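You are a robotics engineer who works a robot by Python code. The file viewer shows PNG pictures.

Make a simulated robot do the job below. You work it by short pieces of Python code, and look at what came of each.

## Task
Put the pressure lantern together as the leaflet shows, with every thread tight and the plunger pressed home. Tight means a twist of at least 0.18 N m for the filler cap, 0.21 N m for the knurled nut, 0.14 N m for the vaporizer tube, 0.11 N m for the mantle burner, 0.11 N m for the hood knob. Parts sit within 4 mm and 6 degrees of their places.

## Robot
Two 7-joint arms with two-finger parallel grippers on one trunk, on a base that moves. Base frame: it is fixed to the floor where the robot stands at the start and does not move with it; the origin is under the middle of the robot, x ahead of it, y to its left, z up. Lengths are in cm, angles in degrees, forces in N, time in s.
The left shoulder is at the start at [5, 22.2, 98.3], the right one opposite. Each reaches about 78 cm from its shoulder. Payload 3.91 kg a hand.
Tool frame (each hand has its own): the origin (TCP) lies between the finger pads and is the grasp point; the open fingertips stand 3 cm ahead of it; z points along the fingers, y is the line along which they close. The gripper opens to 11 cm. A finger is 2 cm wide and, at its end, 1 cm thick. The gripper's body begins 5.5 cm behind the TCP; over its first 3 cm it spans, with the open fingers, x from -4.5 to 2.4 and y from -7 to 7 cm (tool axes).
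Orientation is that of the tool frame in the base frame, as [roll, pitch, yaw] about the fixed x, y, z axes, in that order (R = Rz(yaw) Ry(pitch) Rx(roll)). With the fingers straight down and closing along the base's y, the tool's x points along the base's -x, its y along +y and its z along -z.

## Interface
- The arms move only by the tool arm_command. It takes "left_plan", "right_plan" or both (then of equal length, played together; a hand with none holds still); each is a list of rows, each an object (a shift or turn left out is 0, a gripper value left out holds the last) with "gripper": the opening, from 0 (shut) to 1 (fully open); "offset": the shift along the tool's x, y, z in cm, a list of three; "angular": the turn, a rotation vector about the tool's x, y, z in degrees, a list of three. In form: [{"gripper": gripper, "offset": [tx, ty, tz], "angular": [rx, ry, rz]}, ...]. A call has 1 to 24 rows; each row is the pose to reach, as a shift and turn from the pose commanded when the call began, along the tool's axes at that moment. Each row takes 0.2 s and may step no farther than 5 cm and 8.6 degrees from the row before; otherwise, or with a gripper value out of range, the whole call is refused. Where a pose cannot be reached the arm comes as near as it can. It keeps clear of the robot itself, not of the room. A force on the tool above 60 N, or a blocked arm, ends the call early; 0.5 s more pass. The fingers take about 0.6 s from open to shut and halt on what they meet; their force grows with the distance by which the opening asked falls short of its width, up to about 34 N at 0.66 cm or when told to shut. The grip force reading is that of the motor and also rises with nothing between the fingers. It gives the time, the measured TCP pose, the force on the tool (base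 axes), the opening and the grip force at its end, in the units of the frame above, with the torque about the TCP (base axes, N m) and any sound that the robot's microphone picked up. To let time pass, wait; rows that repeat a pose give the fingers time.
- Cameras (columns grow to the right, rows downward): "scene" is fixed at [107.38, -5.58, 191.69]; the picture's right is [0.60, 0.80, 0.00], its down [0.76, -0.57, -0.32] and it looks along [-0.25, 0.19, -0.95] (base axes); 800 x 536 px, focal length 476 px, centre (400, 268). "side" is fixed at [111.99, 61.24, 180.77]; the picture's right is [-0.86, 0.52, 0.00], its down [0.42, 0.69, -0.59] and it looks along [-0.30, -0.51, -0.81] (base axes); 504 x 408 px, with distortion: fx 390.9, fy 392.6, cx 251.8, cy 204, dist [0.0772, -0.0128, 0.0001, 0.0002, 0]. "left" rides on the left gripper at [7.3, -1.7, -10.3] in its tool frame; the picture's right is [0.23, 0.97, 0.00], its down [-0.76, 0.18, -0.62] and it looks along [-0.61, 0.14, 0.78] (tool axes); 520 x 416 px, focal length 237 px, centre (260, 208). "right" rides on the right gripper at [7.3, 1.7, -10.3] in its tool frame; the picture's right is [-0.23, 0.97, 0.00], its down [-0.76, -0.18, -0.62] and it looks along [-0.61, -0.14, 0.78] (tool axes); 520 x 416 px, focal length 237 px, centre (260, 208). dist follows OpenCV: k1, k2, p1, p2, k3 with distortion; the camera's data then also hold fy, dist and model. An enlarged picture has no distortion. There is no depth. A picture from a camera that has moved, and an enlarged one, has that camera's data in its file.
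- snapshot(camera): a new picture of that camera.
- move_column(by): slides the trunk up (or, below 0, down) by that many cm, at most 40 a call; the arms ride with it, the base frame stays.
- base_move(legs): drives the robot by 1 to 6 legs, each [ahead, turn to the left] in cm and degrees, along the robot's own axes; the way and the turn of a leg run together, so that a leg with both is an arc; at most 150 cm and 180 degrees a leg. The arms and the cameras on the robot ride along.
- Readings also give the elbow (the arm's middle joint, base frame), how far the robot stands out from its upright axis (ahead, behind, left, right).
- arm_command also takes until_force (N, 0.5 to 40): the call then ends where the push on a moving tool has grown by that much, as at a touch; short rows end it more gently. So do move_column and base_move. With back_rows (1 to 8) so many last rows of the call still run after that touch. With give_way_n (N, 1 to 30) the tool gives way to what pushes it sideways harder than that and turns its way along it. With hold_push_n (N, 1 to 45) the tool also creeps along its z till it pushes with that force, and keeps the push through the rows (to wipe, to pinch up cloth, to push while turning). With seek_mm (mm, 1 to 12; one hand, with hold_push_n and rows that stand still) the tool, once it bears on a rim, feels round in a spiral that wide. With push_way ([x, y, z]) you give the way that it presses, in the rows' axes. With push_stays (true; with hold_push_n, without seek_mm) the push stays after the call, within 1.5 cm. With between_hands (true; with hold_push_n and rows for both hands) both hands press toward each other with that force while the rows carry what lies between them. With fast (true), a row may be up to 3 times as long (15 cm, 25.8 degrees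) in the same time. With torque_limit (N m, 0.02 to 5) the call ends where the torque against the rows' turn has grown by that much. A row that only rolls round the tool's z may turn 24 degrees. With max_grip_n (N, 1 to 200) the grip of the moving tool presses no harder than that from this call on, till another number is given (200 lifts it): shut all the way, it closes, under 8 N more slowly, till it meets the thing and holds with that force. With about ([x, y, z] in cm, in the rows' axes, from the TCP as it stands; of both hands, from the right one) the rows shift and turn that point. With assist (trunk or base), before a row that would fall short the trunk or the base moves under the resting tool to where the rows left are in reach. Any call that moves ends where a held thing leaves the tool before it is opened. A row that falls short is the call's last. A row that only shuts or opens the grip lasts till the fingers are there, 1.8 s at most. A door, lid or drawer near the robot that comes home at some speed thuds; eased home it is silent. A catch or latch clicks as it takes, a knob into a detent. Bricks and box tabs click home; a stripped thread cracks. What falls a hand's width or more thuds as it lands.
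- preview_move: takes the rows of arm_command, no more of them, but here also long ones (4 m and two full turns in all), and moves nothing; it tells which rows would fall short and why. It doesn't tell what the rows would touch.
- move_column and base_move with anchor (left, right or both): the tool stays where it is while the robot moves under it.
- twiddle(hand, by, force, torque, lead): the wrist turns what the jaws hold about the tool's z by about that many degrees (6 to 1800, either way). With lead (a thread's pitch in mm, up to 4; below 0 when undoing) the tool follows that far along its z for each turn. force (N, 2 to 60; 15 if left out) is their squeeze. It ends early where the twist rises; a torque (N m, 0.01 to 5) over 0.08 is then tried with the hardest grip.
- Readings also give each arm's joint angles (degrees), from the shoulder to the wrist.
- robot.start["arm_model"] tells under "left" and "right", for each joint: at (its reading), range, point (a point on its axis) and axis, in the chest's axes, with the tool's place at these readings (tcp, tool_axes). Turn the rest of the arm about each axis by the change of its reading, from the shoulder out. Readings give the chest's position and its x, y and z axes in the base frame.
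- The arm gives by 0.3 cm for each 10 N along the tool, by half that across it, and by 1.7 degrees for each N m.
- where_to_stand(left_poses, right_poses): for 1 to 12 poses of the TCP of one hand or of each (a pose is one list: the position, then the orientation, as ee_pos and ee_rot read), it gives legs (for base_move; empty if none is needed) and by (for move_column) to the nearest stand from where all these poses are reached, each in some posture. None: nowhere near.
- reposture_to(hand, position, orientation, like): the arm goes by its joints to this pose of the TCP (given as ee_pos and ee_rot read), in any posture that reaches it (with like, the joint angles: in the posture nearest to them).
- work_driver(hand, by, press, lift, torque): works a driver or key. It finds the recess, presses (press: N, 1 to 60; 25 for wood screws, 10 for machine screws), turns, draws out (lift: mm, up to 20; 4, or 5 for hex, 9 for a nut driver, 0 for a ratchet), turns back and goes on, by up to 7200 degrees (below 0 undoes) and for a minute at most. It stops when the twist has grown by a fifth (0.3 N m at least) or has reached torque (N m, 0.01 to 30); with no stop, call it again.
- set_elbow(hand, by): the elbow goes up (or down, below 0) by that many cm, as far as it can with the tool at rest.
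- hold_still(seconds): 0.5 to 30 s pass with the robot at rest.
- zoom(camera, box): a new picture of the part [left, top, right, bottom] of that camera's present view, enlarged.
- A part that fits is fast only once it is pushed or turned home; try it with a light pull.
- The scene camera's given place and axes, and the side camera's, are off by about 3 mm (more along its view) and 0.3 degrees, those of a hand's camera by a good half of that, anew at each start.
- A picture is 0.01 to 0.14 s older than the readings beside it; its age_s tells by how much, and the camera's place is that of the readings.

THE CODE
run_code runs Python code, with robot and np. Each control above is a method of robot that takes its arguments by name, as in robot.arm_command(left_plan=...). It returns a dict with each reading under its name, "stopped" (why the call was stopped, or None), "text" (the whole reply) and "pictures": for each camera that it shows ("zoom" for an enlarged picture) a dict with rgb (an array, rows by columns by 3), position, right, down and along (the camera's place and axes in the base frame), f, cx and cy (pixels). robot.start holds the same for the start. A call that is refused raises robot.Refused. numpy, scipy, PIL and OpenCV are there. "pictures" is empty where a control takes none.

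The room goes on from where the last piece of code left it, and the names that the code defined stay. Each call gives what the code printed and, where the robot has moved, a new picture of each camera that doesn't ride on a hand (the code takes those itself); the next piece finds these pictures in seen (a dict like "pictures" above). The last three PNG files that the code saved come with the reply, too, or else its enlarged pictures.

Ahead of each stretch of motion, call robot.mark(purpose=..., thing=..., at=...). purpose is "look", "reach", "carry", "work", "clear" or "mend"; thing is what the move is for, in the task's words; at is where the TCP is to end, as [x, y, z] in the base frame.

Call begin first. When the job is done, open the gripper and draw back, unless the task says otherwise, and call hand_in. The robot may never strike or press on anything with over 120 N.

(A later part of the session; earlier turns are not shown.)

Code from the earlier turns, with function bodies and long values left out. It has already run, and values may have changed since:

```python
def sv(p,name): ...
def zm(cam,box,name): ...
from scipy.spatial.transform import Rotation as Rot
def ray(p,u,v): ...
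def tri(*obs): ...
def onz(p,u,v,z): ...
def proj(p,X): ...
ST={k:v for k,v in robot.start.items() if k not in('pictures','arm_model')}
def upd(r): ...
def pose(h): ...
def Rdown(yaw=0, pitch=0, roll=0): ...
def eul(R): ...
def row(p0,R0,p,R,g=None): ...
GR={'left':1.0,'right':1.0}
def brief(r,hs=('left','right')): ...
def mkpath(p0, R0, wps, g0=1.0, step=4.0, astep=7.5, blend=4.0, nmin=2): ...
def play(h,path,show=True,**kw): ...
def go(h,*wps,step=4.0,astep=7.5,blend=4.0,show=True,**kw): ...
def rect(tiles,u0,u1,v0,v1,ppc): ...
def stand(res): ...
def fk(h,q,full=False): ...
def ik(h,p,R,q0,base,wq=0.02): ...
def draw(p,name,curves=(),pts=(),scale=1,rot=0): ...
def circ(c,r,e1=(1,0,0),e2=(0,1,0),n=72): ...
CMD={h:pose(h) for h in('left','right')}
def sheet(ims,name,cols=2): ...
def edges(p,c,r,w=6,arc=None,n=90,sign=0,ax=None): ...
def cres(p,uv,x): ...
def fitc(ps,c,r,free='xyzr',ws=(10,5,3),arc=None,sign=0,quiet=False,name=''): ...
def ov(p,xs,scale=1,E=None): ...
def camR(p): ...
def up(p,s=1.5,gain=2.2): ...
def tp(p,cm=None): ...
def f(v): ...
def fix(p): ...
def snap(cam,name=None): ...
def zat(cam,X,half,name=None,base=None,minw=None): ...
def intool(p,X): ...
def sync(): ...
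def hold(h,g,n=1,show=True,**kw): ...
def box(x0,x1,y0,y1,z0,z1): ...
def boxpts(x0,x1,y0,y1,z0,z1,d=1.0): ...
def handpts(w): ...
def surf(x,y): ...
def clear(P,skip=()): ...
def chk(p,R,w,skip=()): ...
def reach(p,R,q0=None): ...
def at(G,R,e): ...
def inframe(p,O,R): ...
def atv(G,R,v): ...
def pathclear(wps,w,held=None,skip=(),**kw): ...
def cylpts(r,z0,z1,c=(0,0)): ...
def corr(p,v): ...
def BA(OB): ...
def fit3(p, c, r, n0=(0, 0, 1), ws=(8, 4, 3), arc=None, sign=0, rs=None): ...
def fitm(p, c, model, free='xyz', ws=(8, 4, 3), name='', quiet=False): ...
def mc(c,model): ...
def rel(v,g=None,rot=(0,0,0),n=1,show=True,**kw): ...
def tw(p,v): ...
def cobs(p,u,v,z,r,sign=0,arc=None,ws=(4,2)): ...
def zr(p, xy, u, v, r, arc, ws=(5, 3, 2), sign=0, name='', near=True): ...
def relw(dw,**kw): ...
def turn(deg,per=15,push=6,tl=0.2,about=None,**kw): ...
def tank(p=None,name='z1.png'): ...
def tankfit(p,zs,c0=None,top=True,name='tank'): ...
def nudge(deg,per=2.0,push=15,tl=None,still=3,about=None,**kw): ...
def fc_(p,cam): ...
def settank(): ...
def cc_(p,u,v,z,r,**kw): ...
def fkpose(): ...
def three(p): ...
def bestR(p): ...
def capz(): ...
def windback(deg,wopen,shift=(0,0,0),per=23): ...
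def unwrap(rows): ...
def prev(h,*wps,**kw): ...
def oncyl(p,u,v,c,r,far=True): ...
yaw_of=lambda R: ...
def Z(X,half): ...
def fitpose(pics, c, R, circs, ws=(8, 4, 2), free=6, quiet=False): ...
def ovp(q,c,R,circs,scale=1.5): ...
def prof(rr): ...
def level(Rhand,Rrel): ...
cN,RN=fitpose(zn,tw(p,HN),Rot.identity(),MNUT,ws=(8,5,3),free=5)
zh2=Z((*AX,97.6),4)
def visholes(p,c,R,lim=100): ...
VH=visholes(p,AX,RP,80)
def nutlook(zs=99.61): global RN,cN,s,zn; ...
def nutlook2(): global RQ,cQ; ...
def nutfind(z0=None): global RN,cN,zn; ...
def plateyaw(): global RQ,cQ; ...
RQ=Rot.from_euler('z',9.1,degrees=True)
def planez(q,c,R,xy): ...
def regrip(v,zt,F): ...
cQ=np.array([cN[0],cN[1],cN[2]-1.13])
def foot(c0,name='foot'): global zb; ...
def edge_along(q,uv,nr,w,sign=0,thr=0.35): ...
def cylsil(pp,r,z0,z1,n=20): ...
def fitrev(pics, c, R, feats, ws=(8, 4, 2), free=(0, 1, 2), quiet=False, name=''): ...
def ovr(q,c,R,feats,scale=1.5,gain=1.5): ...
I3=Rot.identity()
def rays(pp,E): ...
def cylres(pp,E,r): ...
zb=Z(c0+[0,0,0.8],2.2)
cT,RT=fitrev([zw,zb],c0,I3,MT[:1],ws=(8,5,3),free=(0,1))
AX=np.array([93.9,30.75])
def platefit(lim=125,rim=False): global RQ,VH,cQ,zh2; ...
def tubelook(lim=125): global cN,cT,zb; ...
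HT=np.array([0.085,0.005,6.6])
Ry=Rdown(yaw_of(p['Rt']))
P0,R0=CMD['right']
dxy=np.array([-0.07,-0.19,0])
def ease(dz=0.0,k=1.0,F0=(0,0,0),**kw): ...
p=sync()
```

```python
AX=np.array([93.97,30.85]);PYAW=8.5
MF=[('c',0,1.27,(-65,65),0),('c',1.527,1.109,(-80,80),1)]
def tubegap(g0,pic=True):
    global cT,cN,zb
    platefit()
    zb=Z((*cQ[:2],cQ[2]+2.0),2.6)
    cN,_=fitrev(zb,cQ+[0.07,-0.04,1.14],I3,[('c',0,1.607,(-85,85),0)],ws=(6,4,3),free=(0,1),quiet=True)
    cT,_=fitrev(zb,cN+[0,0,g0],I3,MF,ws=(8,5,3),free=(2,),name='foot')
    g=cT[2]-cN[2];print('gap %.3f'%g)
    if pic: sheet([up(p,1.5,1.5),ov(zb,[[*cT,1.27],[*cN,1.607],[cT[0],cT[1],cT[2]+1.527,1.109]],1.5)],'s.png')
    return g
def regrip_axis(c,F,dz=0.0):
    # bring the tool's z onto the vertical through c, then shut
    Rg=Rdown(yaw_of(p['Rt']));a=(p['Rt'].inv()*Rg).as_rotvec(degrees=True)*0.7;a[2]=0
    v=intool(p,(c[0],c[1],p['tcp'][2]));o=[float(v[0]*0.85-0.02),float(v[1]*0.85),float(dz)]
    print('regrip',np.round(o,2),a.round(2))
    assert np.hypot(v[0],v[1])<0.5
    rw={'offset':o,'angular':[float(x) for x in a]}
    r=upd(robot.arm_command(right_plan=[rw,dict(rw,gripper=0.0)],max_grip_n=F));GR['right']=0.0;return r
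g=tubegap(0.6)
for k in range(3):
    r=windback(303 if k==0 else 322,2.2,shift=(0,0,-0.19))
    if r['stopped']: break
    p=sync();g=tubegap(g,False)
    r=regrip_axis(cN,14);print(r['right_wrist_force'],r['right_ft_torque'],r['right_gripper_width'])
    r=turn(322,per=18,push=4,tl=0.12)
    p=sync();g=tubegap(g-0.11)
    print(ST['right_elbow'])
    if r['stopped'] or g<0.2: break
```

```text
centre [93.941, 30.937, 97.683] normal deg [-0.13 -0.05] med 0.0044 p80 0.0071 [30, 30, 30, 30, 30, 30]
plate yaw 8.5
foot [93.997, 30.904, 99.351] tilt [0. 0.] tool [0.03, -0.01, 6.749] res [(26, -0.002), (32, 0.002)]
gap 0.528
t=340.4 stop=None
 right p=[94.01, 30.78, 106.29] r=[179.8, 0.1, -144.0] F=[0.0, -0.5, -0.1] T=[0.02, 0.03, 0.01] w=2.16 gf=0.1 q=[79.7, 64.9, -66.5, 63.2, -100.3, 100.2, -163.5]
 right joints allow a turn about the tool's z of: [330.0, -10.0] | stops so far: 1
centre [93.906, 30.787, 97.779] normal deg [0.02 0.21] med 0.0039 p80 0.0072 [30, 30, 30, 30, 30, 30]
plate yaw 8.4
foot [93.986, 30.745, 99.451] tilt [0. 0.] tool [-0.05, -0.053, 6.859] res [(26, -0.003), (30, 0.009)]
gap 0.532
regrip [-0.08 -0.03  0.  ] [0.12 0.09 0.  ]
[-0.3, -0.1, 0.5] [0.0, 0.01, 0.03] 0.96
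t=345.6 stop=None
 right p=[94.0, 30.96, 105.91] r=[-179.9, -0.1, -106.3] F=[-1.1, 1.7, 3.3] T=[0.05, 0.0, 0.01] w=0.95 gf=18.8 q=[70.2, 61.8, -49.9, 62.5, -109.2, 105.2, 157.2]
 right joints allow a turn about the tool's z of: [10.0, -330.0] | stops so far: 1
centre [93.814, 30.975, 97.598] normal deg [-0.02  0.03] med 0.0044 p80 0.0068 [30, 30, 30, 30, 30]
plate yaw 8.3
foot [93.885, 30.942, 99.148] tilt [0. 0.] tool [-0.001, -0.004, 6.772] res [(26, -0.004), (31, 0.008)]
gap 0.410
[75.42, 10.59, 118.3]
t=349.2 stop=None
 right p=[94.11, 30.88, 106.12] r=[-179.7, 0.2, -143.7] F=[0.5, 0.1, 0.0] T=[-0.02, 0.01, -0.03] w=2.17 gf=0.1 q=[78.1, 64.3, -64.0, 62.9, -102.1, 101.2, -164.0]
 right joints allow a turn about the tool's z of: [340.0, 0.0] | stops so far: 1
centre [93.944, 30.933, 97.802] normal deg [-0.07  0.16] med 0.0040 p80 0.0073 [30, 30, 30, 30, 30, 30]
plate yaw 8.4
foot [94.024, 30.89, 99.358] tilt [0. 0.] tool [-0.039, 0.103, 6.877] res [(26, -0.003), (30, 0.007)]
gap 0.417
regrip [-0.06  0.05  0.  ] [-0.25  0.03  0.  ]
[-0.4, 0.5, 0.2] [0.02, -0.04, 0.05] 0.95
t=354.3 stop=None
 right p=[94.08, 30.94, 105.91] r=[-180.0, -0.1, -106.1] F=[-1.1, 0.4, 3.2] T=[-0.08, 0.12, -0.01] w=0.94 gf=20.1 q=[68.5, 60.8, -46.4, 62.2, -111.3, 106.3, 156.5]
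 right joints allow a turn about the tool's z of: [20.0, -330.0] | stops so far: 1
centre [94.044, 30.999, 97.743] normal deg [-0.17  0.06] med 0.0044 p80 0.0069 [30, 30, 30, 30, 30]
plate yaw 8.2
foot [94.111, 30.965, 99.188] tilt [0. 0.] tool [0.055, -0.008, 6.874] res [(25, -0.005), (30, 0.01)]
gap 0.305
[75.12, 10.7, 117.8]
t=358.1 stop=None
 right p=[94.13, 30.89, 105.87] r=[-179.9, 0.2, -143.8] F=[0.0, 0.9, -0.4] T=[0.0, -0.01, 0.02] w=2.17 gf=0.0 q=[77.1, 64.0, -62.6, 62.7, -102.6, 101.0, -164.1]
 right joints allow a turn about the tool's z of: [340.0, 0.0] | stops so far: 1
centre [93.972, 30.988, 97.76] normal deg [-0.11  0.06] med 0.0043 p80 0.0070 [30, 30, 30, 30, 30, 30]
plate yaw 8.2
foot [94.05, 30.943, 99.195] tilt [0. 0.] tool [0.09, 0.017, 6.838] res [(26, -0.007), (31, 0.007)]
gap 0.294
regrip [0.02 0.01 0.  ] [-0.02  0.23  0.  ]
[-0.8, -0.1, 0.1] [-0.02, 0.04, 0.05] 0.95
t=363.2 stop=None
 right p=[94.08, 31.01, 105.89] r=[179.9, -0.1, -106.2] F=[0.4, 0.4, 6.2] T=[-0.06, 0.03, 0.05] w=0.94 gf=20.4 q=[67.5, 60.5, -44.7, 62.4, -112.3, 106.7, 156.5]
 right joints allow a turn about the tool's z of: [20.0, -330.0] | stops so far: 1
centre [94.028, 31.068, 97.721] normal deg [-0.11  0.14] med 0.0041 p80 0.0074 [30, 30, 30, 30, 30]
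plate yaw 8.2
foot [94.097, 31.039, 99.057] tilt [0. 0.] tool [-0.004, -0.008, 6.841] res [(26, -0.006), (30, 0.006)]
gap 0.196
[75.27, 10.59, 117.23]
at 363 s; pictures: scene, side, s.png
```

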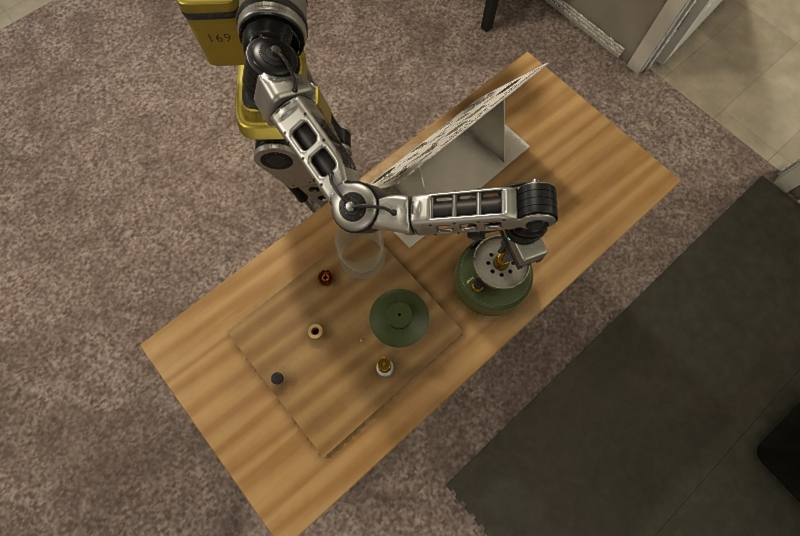

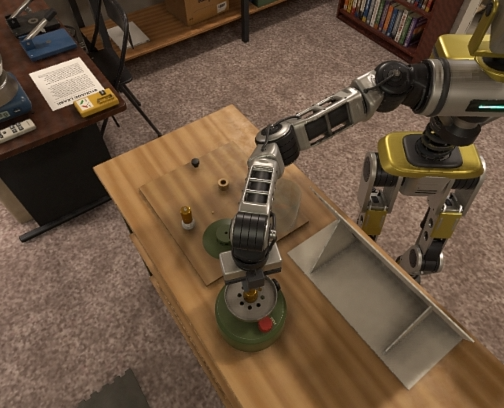

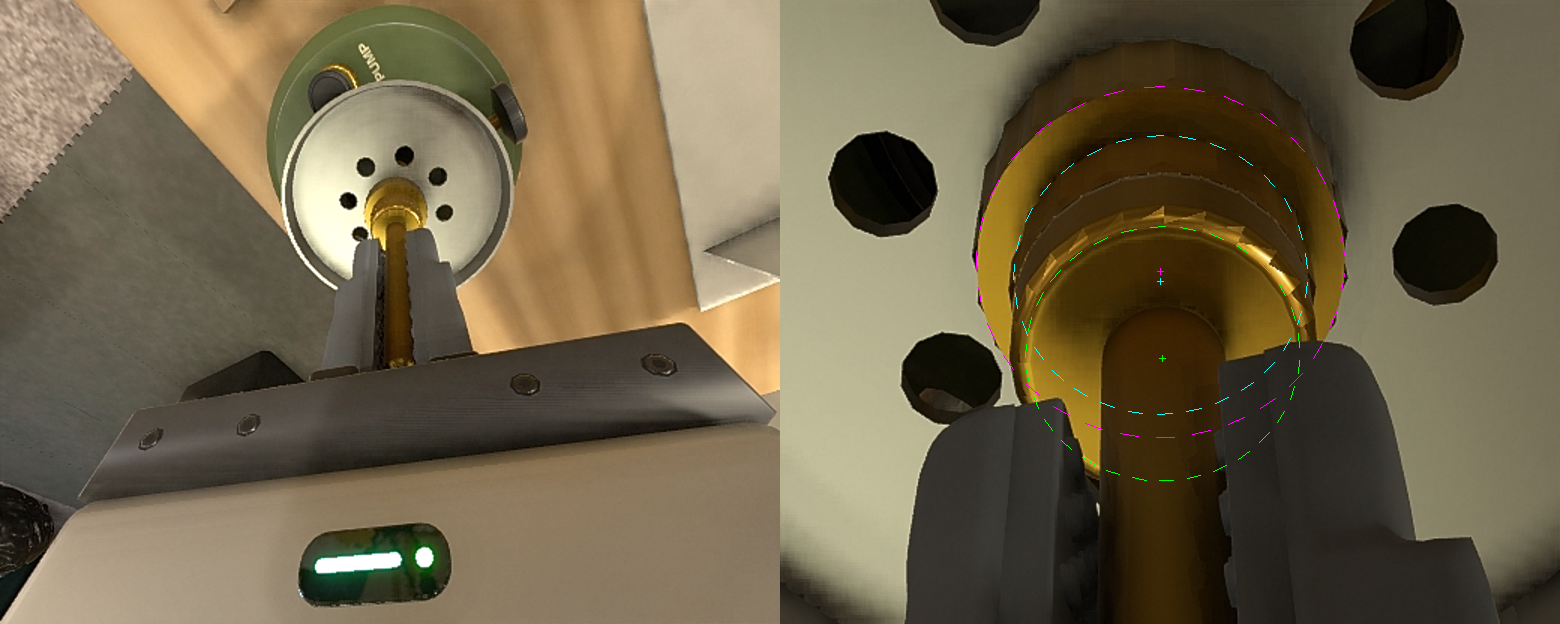

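```python
AX=np.array([94.04,30.95]);PYAW=8.2
for k in range(2):
    r=windback(320,2.2,shift=(0,0,-0.22))
    if r['stopped']: break
    if k==0:
        upd(robot.set_elbow(hand='right',by=float(123-ST['right_elbow'][2])));print(ST['right_elbow'],ST['right_joint angles'])
    p=sync();g=tubegap(g,False)
    r=regrip_axis(cN,20 if k==0 else 30);print(r['right_wrist_force'],r['right_ft_torque'],r['right_gripper_width'])
    if k==0: r=turn(320,per=14,push=4,tl=0.12)
    else:
        r=turn(max(20,g/0.125*360-90),per=12,push=5,tl=0.12)
        if not r['stopped']: r=turn(120,per=5,push=6,tl=0.12)
    p=sync();g=tubegap(max(0,g-0.11))
    print(ST['right_elbow'])
    if r['stopped']: break
```

```text
t=366.9 stop=None
 right p=[94.07, 30.98, 105.86] r=[179.8, -0.1, -145.8] F=[-0.2, 0.0, 0.3] T=[0.04, -0.01, 0.02] w=2.17 gf=0.0 q=[76.7, 63.8, -62.0, 62.4, -102.6, 101.4, -162.3]
 right joints allow a turn about the tool's z of: [340.0, -10.0] | stops so far: 1
[75.41, 9.19, 122.08] [89.4, 65.5, -83.3, 62.4, -92.9, 95.4, -161.2]
centre [93.997, 31.012, 97.699] normal deg [0.16 0.2 ] med 0.0043 p80 0.0075 [30, 30, 30, 30, 30, 30]
plate yaw 8.2
foot [94.081, 30.968, 99.035] tilt [0. 0.] tool [-0.026, -0.066, 6.823] res [(26, -0.006), (29, 0.006)]
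gap 0.196
regrip [-0.01 -0.03  0.  ] [ 0.19 -0.19  0.  ]
[0.3, 0.3, 0.3] [-0.01, -0.04, -0.01] 0.96
t=372.2 stop=stopped in row 14 (right hand): the torque grew by the amount asked; the commanded pose is now the measured one
 right p=[94.22, 30.94, 105.82] r=[-180.0, 0.0, 44.9] F=[0.1, 0.7, -0.4] T=[-0.04, -0.02, -0.07] w=0.96 gf=21.4 q=[85.0, 65.4, -76.3, 62.6, -96.1, 97.1, 7.8]
 right joints allow a turn about the tool's z of: [160.0, -180.0] | stops so far: 1 | stopped in row 14 (right hand): the torque grew by the amount asked; the commanded pose is now the measured one
centre [94.045, 30.951, 97.57] normal deg [-0.06 -0.01] med 0.0046 p80 0.0072 [30, 30, 30, 30, 30, 30]
plate yaw 8.3
foot [94.077, 30.88, 98.858] tilt [0. 0.] tool [-0.067, -0.012, 6.825] res [(26, -0.009), (32, 0.003)]
gap 0.148
[75.19, 9.17, 121.52]
at 372 s; pictures: scene, side, s.png
```

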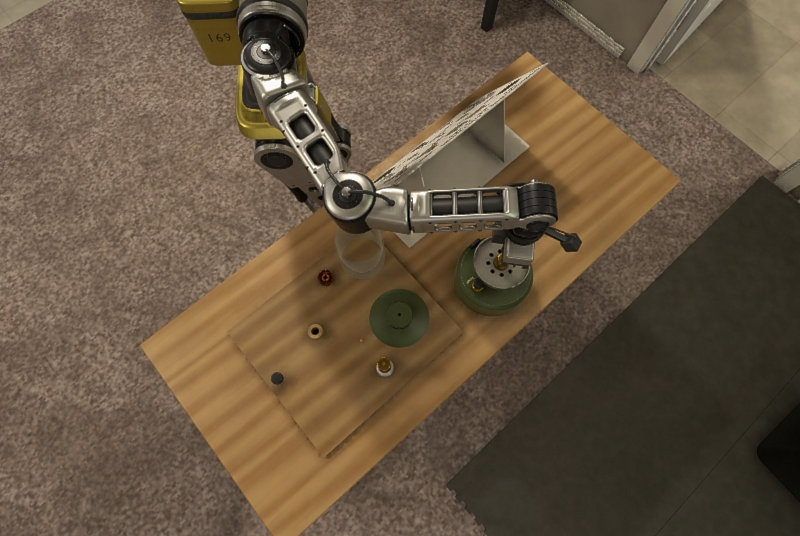

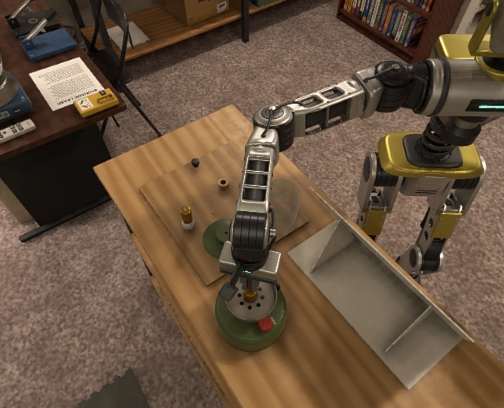

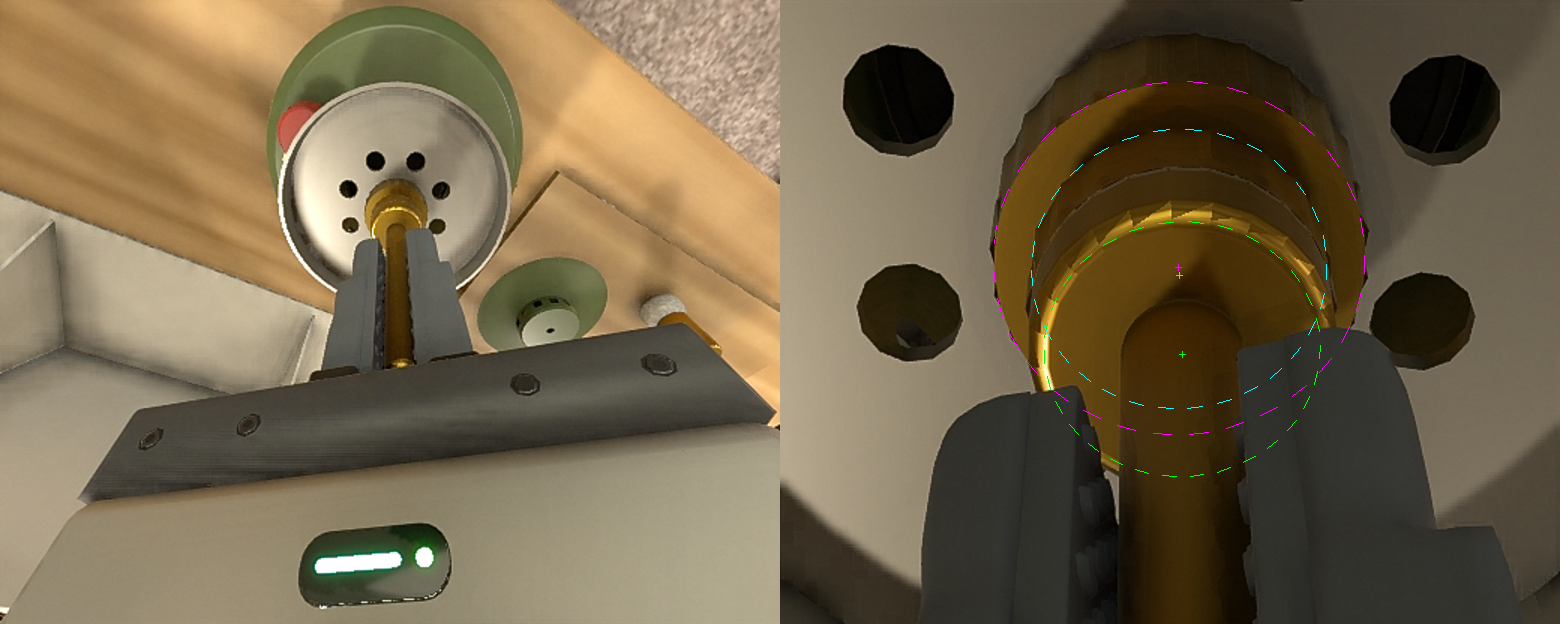

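```python
hold('right',0.0,max_grip_n=200)
r=nudge(9,per=1.5,push=7,tl=0.45,still=2)
p=sync();g=tubegap(g)
```

```text
t=372.7 stop=None
 right p=[94.22, 30.94, 105.82] r=[-180.0, 0.0, 44.8] F=[0.5, 0.4, 0.2] T=[-0.02, -0.02, -0.03] w=0.95 gf=33.9 q=[85.0, 65.3, -76.3, 62.6, -96.1, 97.1, 7.9]
 right joints allow a turn about the tool's z of: [160.0, -180.0] | stops so far: 1
t=374.5 yaw 36.7 z 105.81 F [0.9, -1.7, 6.9] T [0.03, -0.05, 0.16] w 0.94 34.0 []
centre [94.092, 30.962, 97.852] normal deg [-0.02 -0.06] med 0.0038 p80 0.0063 [30, 30, 30, 30, 30, 30]
plate yaw 8.2
foot [94.127, 30.894, 99.125] tilt [0. 0.] tool [-0.092, -0.011, 6.833] res [(26, -0.015), (31, 0.012)]
gap 0.133
at 375 s; pictures: scene, side, s.png
```

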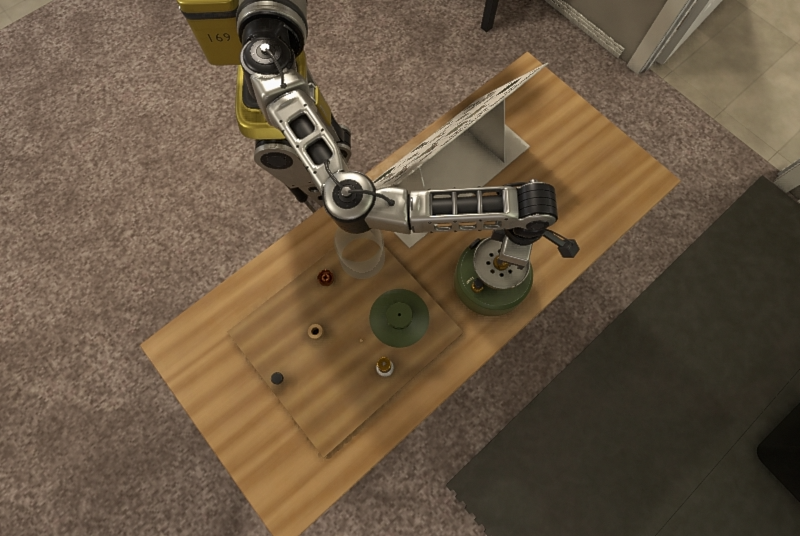

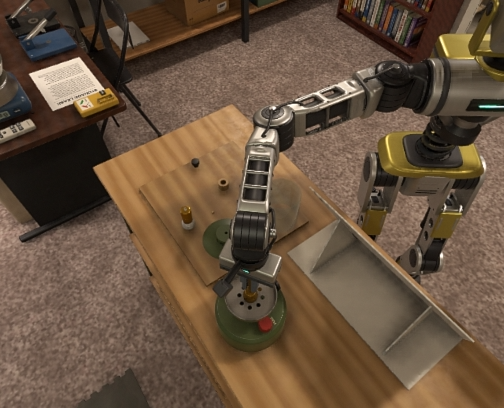

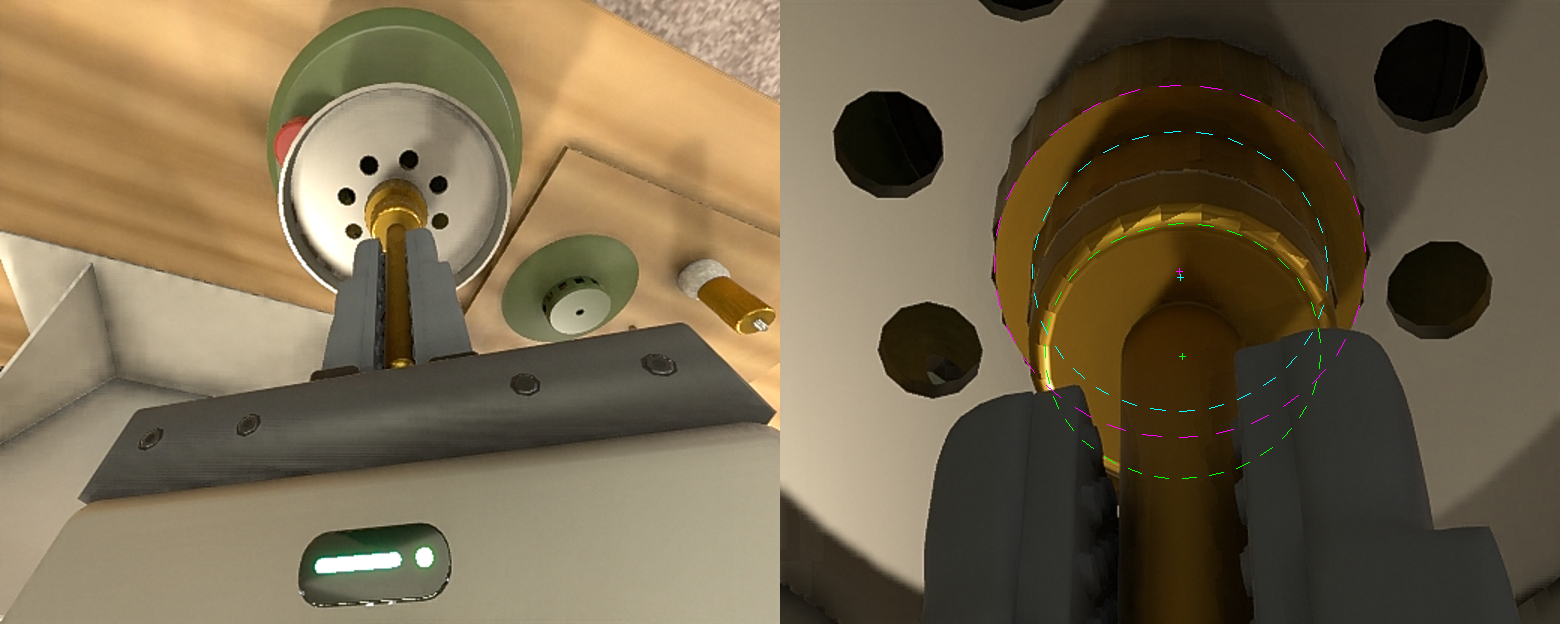

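```python
zb_prev=zb
r=nudge(7,per=1.5,push=7,tl=0.25,still=2)
p=sync();g=tubegap(g,False)
zA=Z(tw(p,(-0.09,0,5.6)),1.5)
sheet([up(zb_prev,1.5,2),up(zb,1.5,2)],'s.png')
```

```text
t=376.1 yaw 29.3 z 105.8 F [0.2, -1.2, 7.4] T [0.05, -0.04, 0.12] w 0.94 33.8 []
centre [93.956, 30.992, 97.653] normal deg [-0.1  -0.07] med 0.0046 p80 0.0070 [30, 30, 30, 25, 30, 30]
plate yaw 8.2
foot [93.986, 30.926, 98.942] tilt [0. 0.] tool [-0.107, -0.011, 6.808] res [(25, -0.007), (28, 0.005)]
gap 0.149
at 376 s; pictures: scene, side, s.png
```

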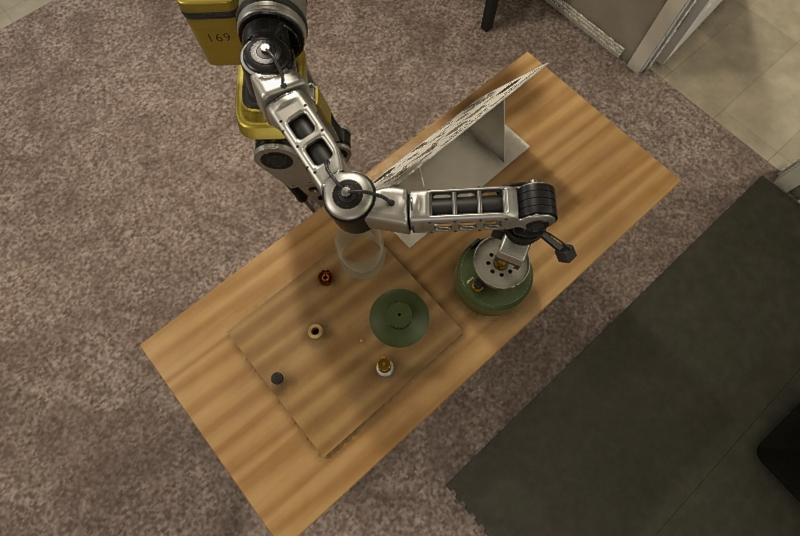

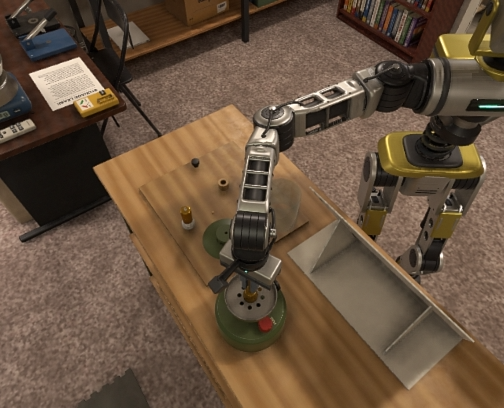

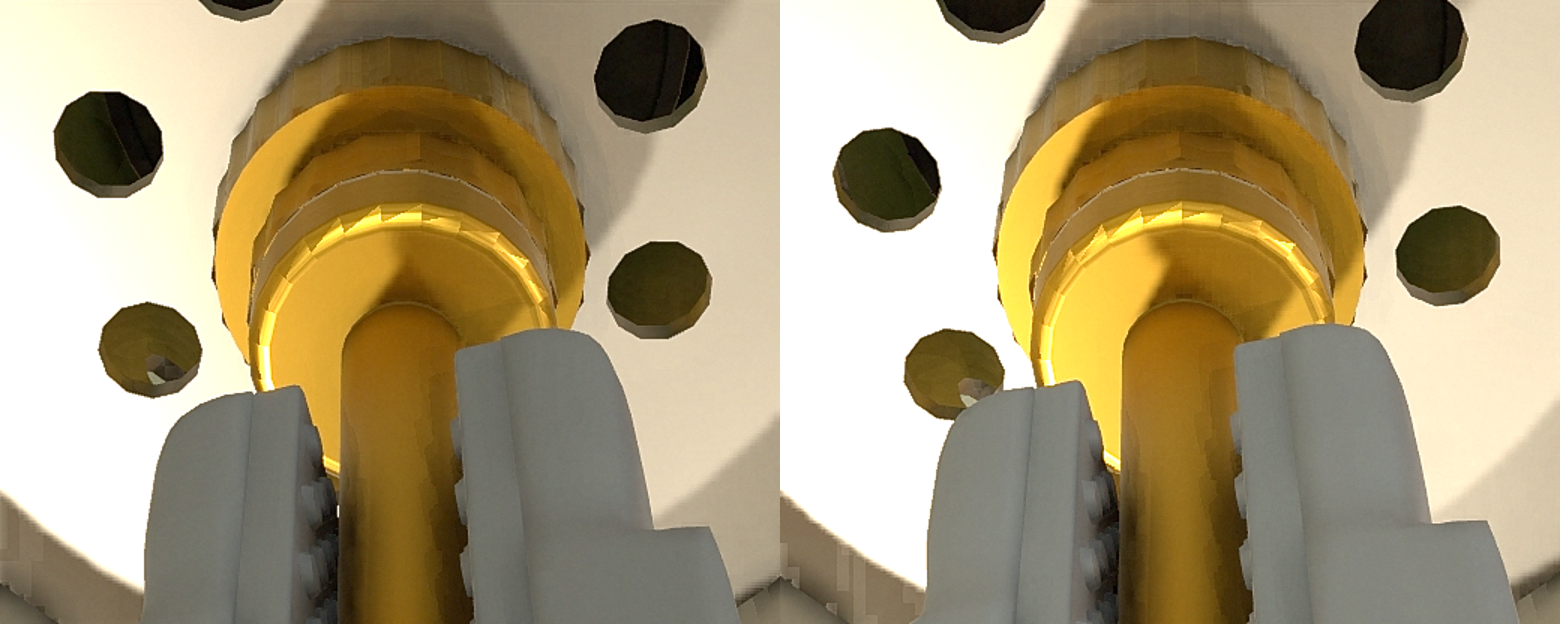

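```python
Ts=[]
for k in range(8):
    r=robot.snapshot(camera='right')
    Ts.append((r['time'],r.get('right_ft_torque'),r.get('right_wrist_force')))
for t in Ts: print(t)
```

```text
Traceback (most recent call last):
  File "code165", line 4, in <module>
    Ts.append((r['time'],r.get('right_ft_torque'),r.get('right_wrist_force')))
               ~^^^^^^^^
KeyError: 'time'
at 376 s; pictures: none, as the robot has not moved
```

```python
for k in range(4):
    r=upd(robot.hold_still(seconds=0.5))
    print(r['time'],r.get('right_ft_torque'),r.get('right_wrist_force'),r.get('right_mean force'),r.get('left_ft_torque'))
```

```text
376.6 [0.05, -0.05, 0.14] [0.3, -1.1, 7.8] [0.5, -1.47, 6.99] [0.0, 0.01, 0.05]
377.1 [0.1, -0.07, 0.1] [0.1, -0.1, 6.8] [0.66, -1.06, 6.56] [-0.02, -0.03, 0.01]
377.6 [0.08, -0.03, 0.11] [0.6, -1.8, 7.3] [0.15, -0.96, 7.31] [-0.01, -0.02, -0.01]
378.1 [0.08, -0.05, 0.11] [-0.8, -1.4, 7.0] [0.1, -0.84, 6.66] [0.0, 0.0, -0.02]
at 378 s; pictures: scene, side
```

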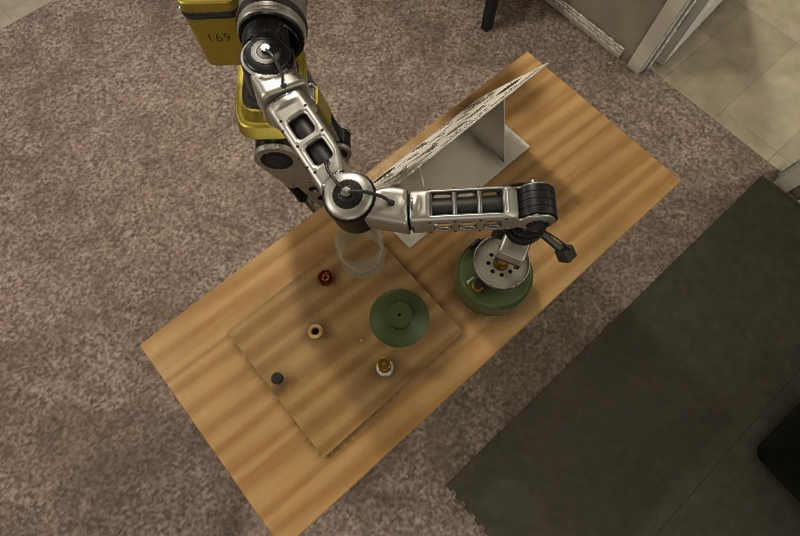

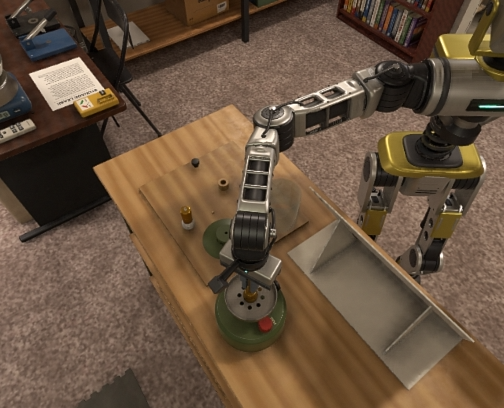

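```python
AX=np.array([94.05,30.92]);NT=98.82
def Rtilt(yaw,th): return Rdown(yaw)*Rot.from_euler('y',th,degrees=True)
yw=-150
far=Rdown(yw).apply([1,0,0])
r=upd(robot.arm_command(right_plan=[{'offset':[0,0,-0.3]},{'offset':[0,0,-0.4],'gripper':3.0/11}]));GR['right']=3/11
p=sync();P0,R0=CMD['right']
tip0=tw(p,(0,0,3))
Rf=Rtilt(yw,35)
Pf=atv(np.array([*AX,NT+0.3])+0.4*far,Rf,(-1,0,3.08))
wps=[(atv(tip0+[0,0,-0.2],Rtilt(yw,24),(0,0,3)),Rtilt(yw,24),0.36),(Pf+[0,0,0.9],Rf,0.38)]
top=np.array([*AX,NT+0.15+10.4])
for P_,R_,g_ in mkpath(P0,R0,wps,0.3,step=1.2,astep=6,blend=0.5): print(R_.inv().apply(top-P_).round(2),P_.round(1))
print(prev('right',*wps,step=1.2,astep=6,blend=0.5),Pf)
```

```text
[ 0.35  0.04 -3.64] [ 93.9  30.9 105.7]
[ 0.98  0.03 -3.66] [ 93.6  30.7 105.6]
[ 1.61  0.02 -3.59] [ 93.4  30.6 105.5]
[ 2.23  0.02 -3.43] [ 93.2  30.4 105.4]
[ 2.81  0.02 -3.33] [ 93.   30.3 105.2]
[ 3.31  0.01 -4.02] [ 93.2  30.5 104.2]
[ 3.78  0.   -4.57] [ 93.5  30.6 103.5]
[ 4.04  0.   -4.81] [ 93.6  30.6 103.1]
8 rows: every row is in reach
True [ 93.58  30.65 102.22]
at 379 s; pictures: scene, side
```

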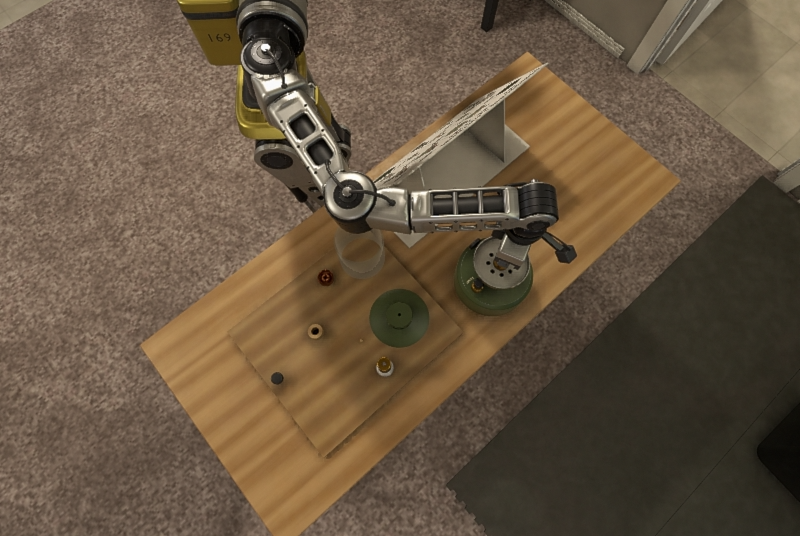

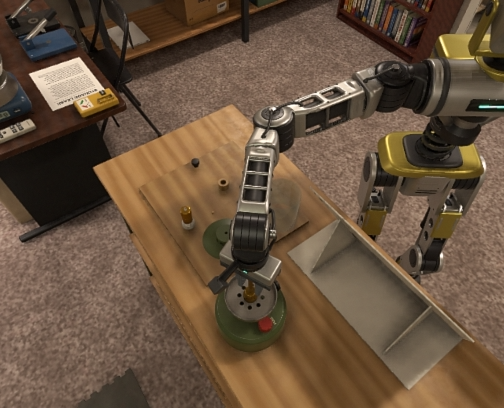

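```python
robot.mark(purpose='reach',thing='vaporizer tube',at=[float(v) for v in Pf])
go('right',*wps,step=1.2,astep=6,blend=0.5,until_force=4)
print(ST['right_elbow'])
p=sync()
platefit(180)
zb=Z((*AX,99.5),3.2)
cN=cQ+[0.065,-0.045,1.14]
print(intool(p,cN), 'corner',tw(p,(-1,0,3.08))-cN)
sheet([up(p,1.5,1.5),ov(zb,[[*cN,1.607],[cN[0],cN[1],cN[2]+0.14+1.527,1.109]],1.5),ovp(zh2,cQ,RQ,VH)],'s.png')
```

```text
t=381.4 stop=None
 right p=[93.65, 30.7, 103.33] r=[-179.8, -35.2, 29.9] F=[1.0, 0.8, 0.2] T=[0.02, 0.0, 0.0] w=4.19 gf=0.0 q=[72.6, 86.1, -77.9, 99.4, -117.2, 58.8, 47.5]
 right joints allow a turn about the tool's z of: [120.0, -220.0] | stops so far: 1
[72.24, -0.92, 121.25]
centre [94.018, 30.885, 97.739] normal deg [ 0.09 -0.08] med 0.0055 p80 0.0088 [30, 30, 1, 30, 30, 30, 28, 19]
plate yaw 8.3
[-2.12 -0.03  3.93] corner [0.38 0.19 1.34]
at 381 s; pictures: scene, side, s.png
```

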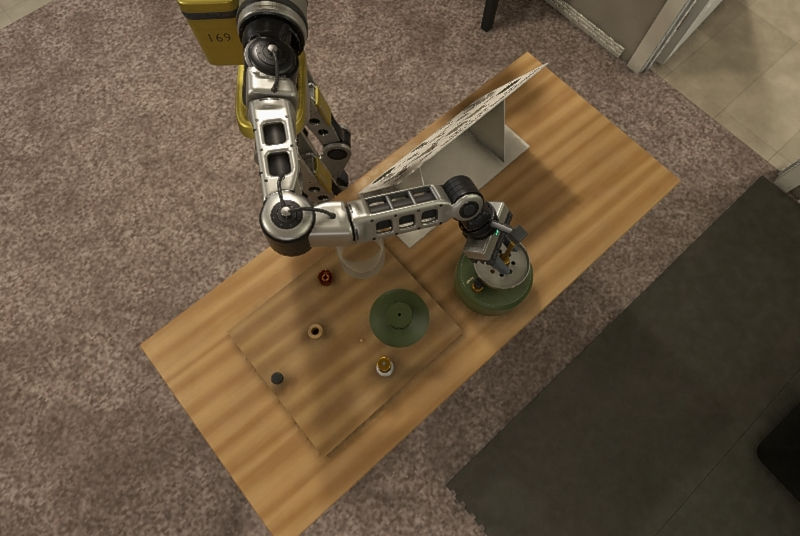

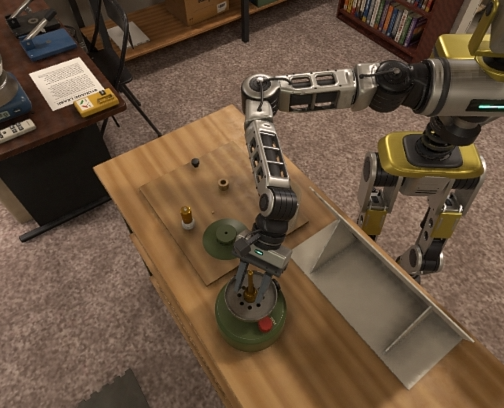

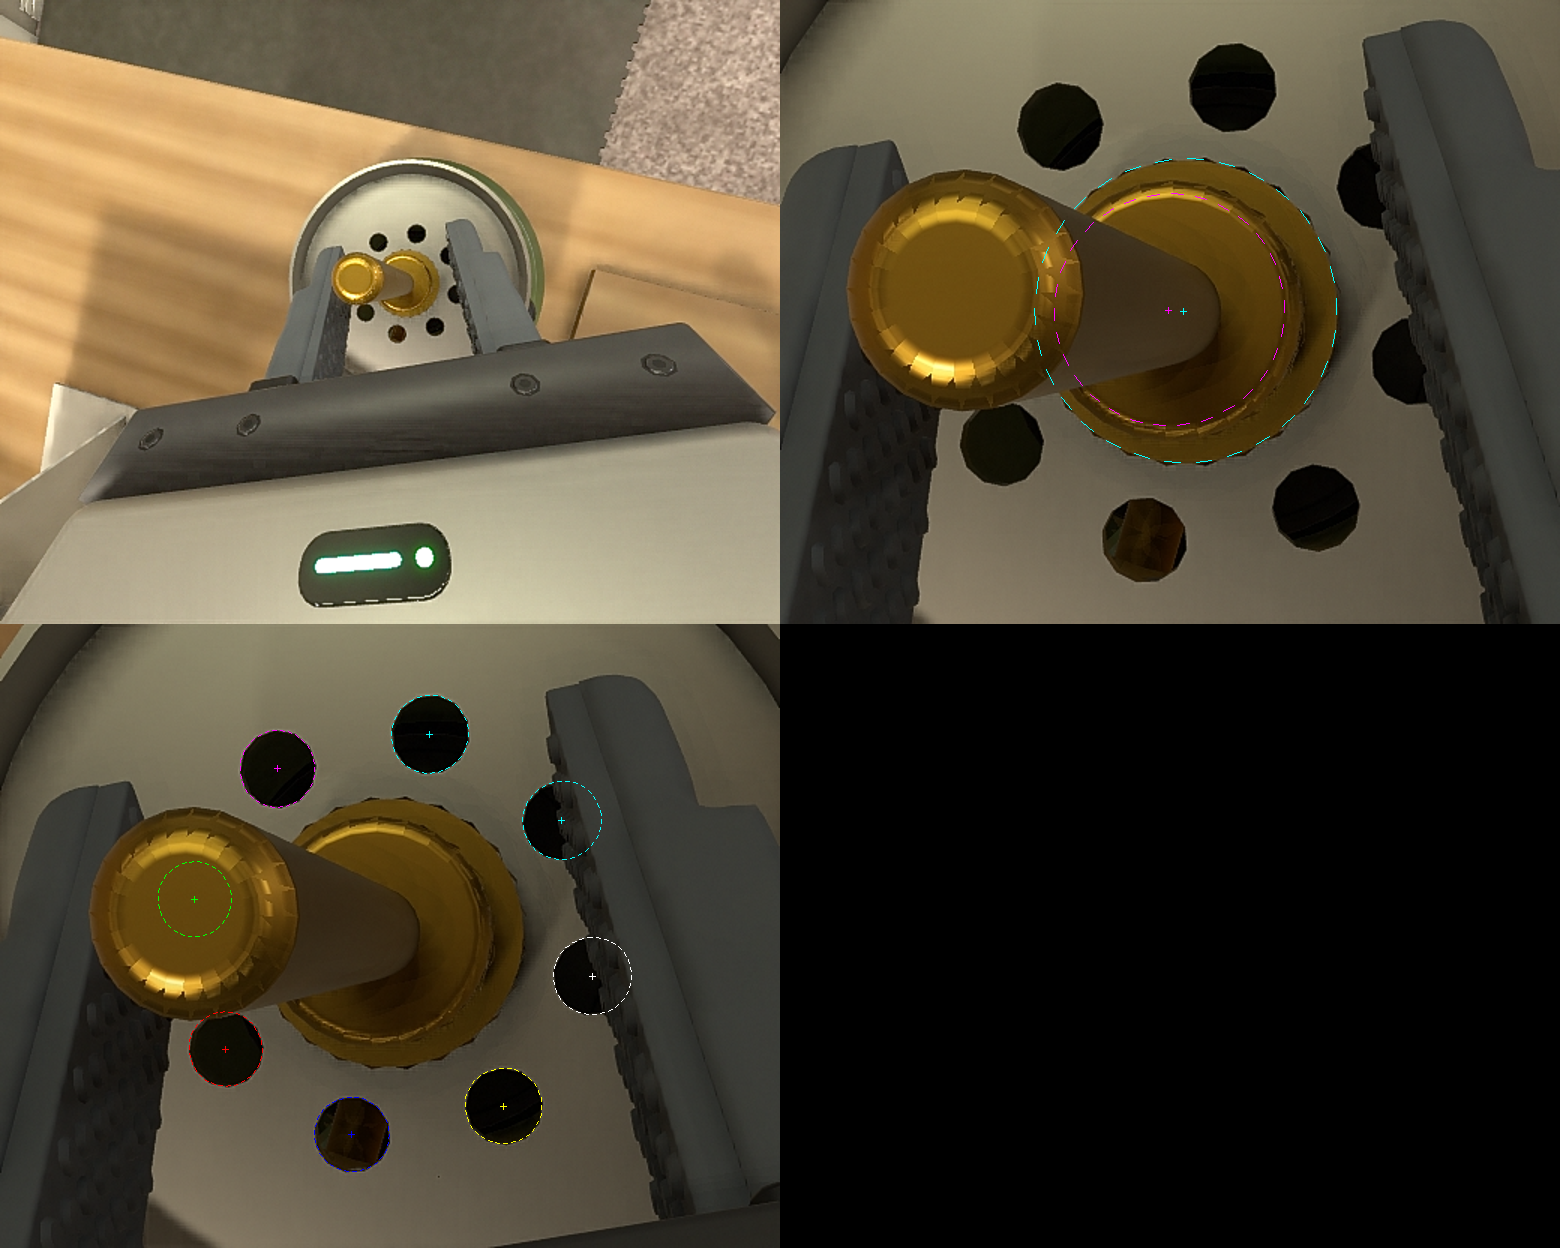

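```python
P0,R0=CMD['right']
go('right',(P0+[0,0,-1.05],R0,0.33),step=0.5,until_force=3)
p=sync();platefit(180)
cN=cQ+[0.065,-0.045,1.14]
print(intool(p,cN), 'corner',tw(p,(-1,0,3.08))-cN)
zb=Z((*AX,99.5),3.2);zbA=zb
zs1=zat('side',(*AX,100),4.5);zs2=zat('scene',(*AX,100),5)
sheet([up(zb,1.5,1.5),up(zs1,1.5,1.4),up(zs2,1,1.4)],'s.png')
```

```text
t=382.9 stop=None
 right p=[93.74, 30.53, 102.15] r=[-179.8, -35.2, 29.9] F=[-0.8, -0.3, 0.9] T=[-0.04, 0.0, 0.0] w=3.63 gf=0.0 q=[71.3, 85.9, -78.6, 98.9, -117.9, 57.0, 48.2]
 right joints allow a turn about the tool's z of: [120.0, -220.0] | stops so far: 1
centre [94.085, 30.962, 97.696] normal deg [-0.02  0.15] med 0.0059 p80 0.0115 [30, 30, 18, 26, 30, 30, 18, 22]
plate yaw 8.2
[-1.49 -0.12  2.97] corner [0.46 0.13 0.19]
at 383 s; pictures: scene, side, s.png
```

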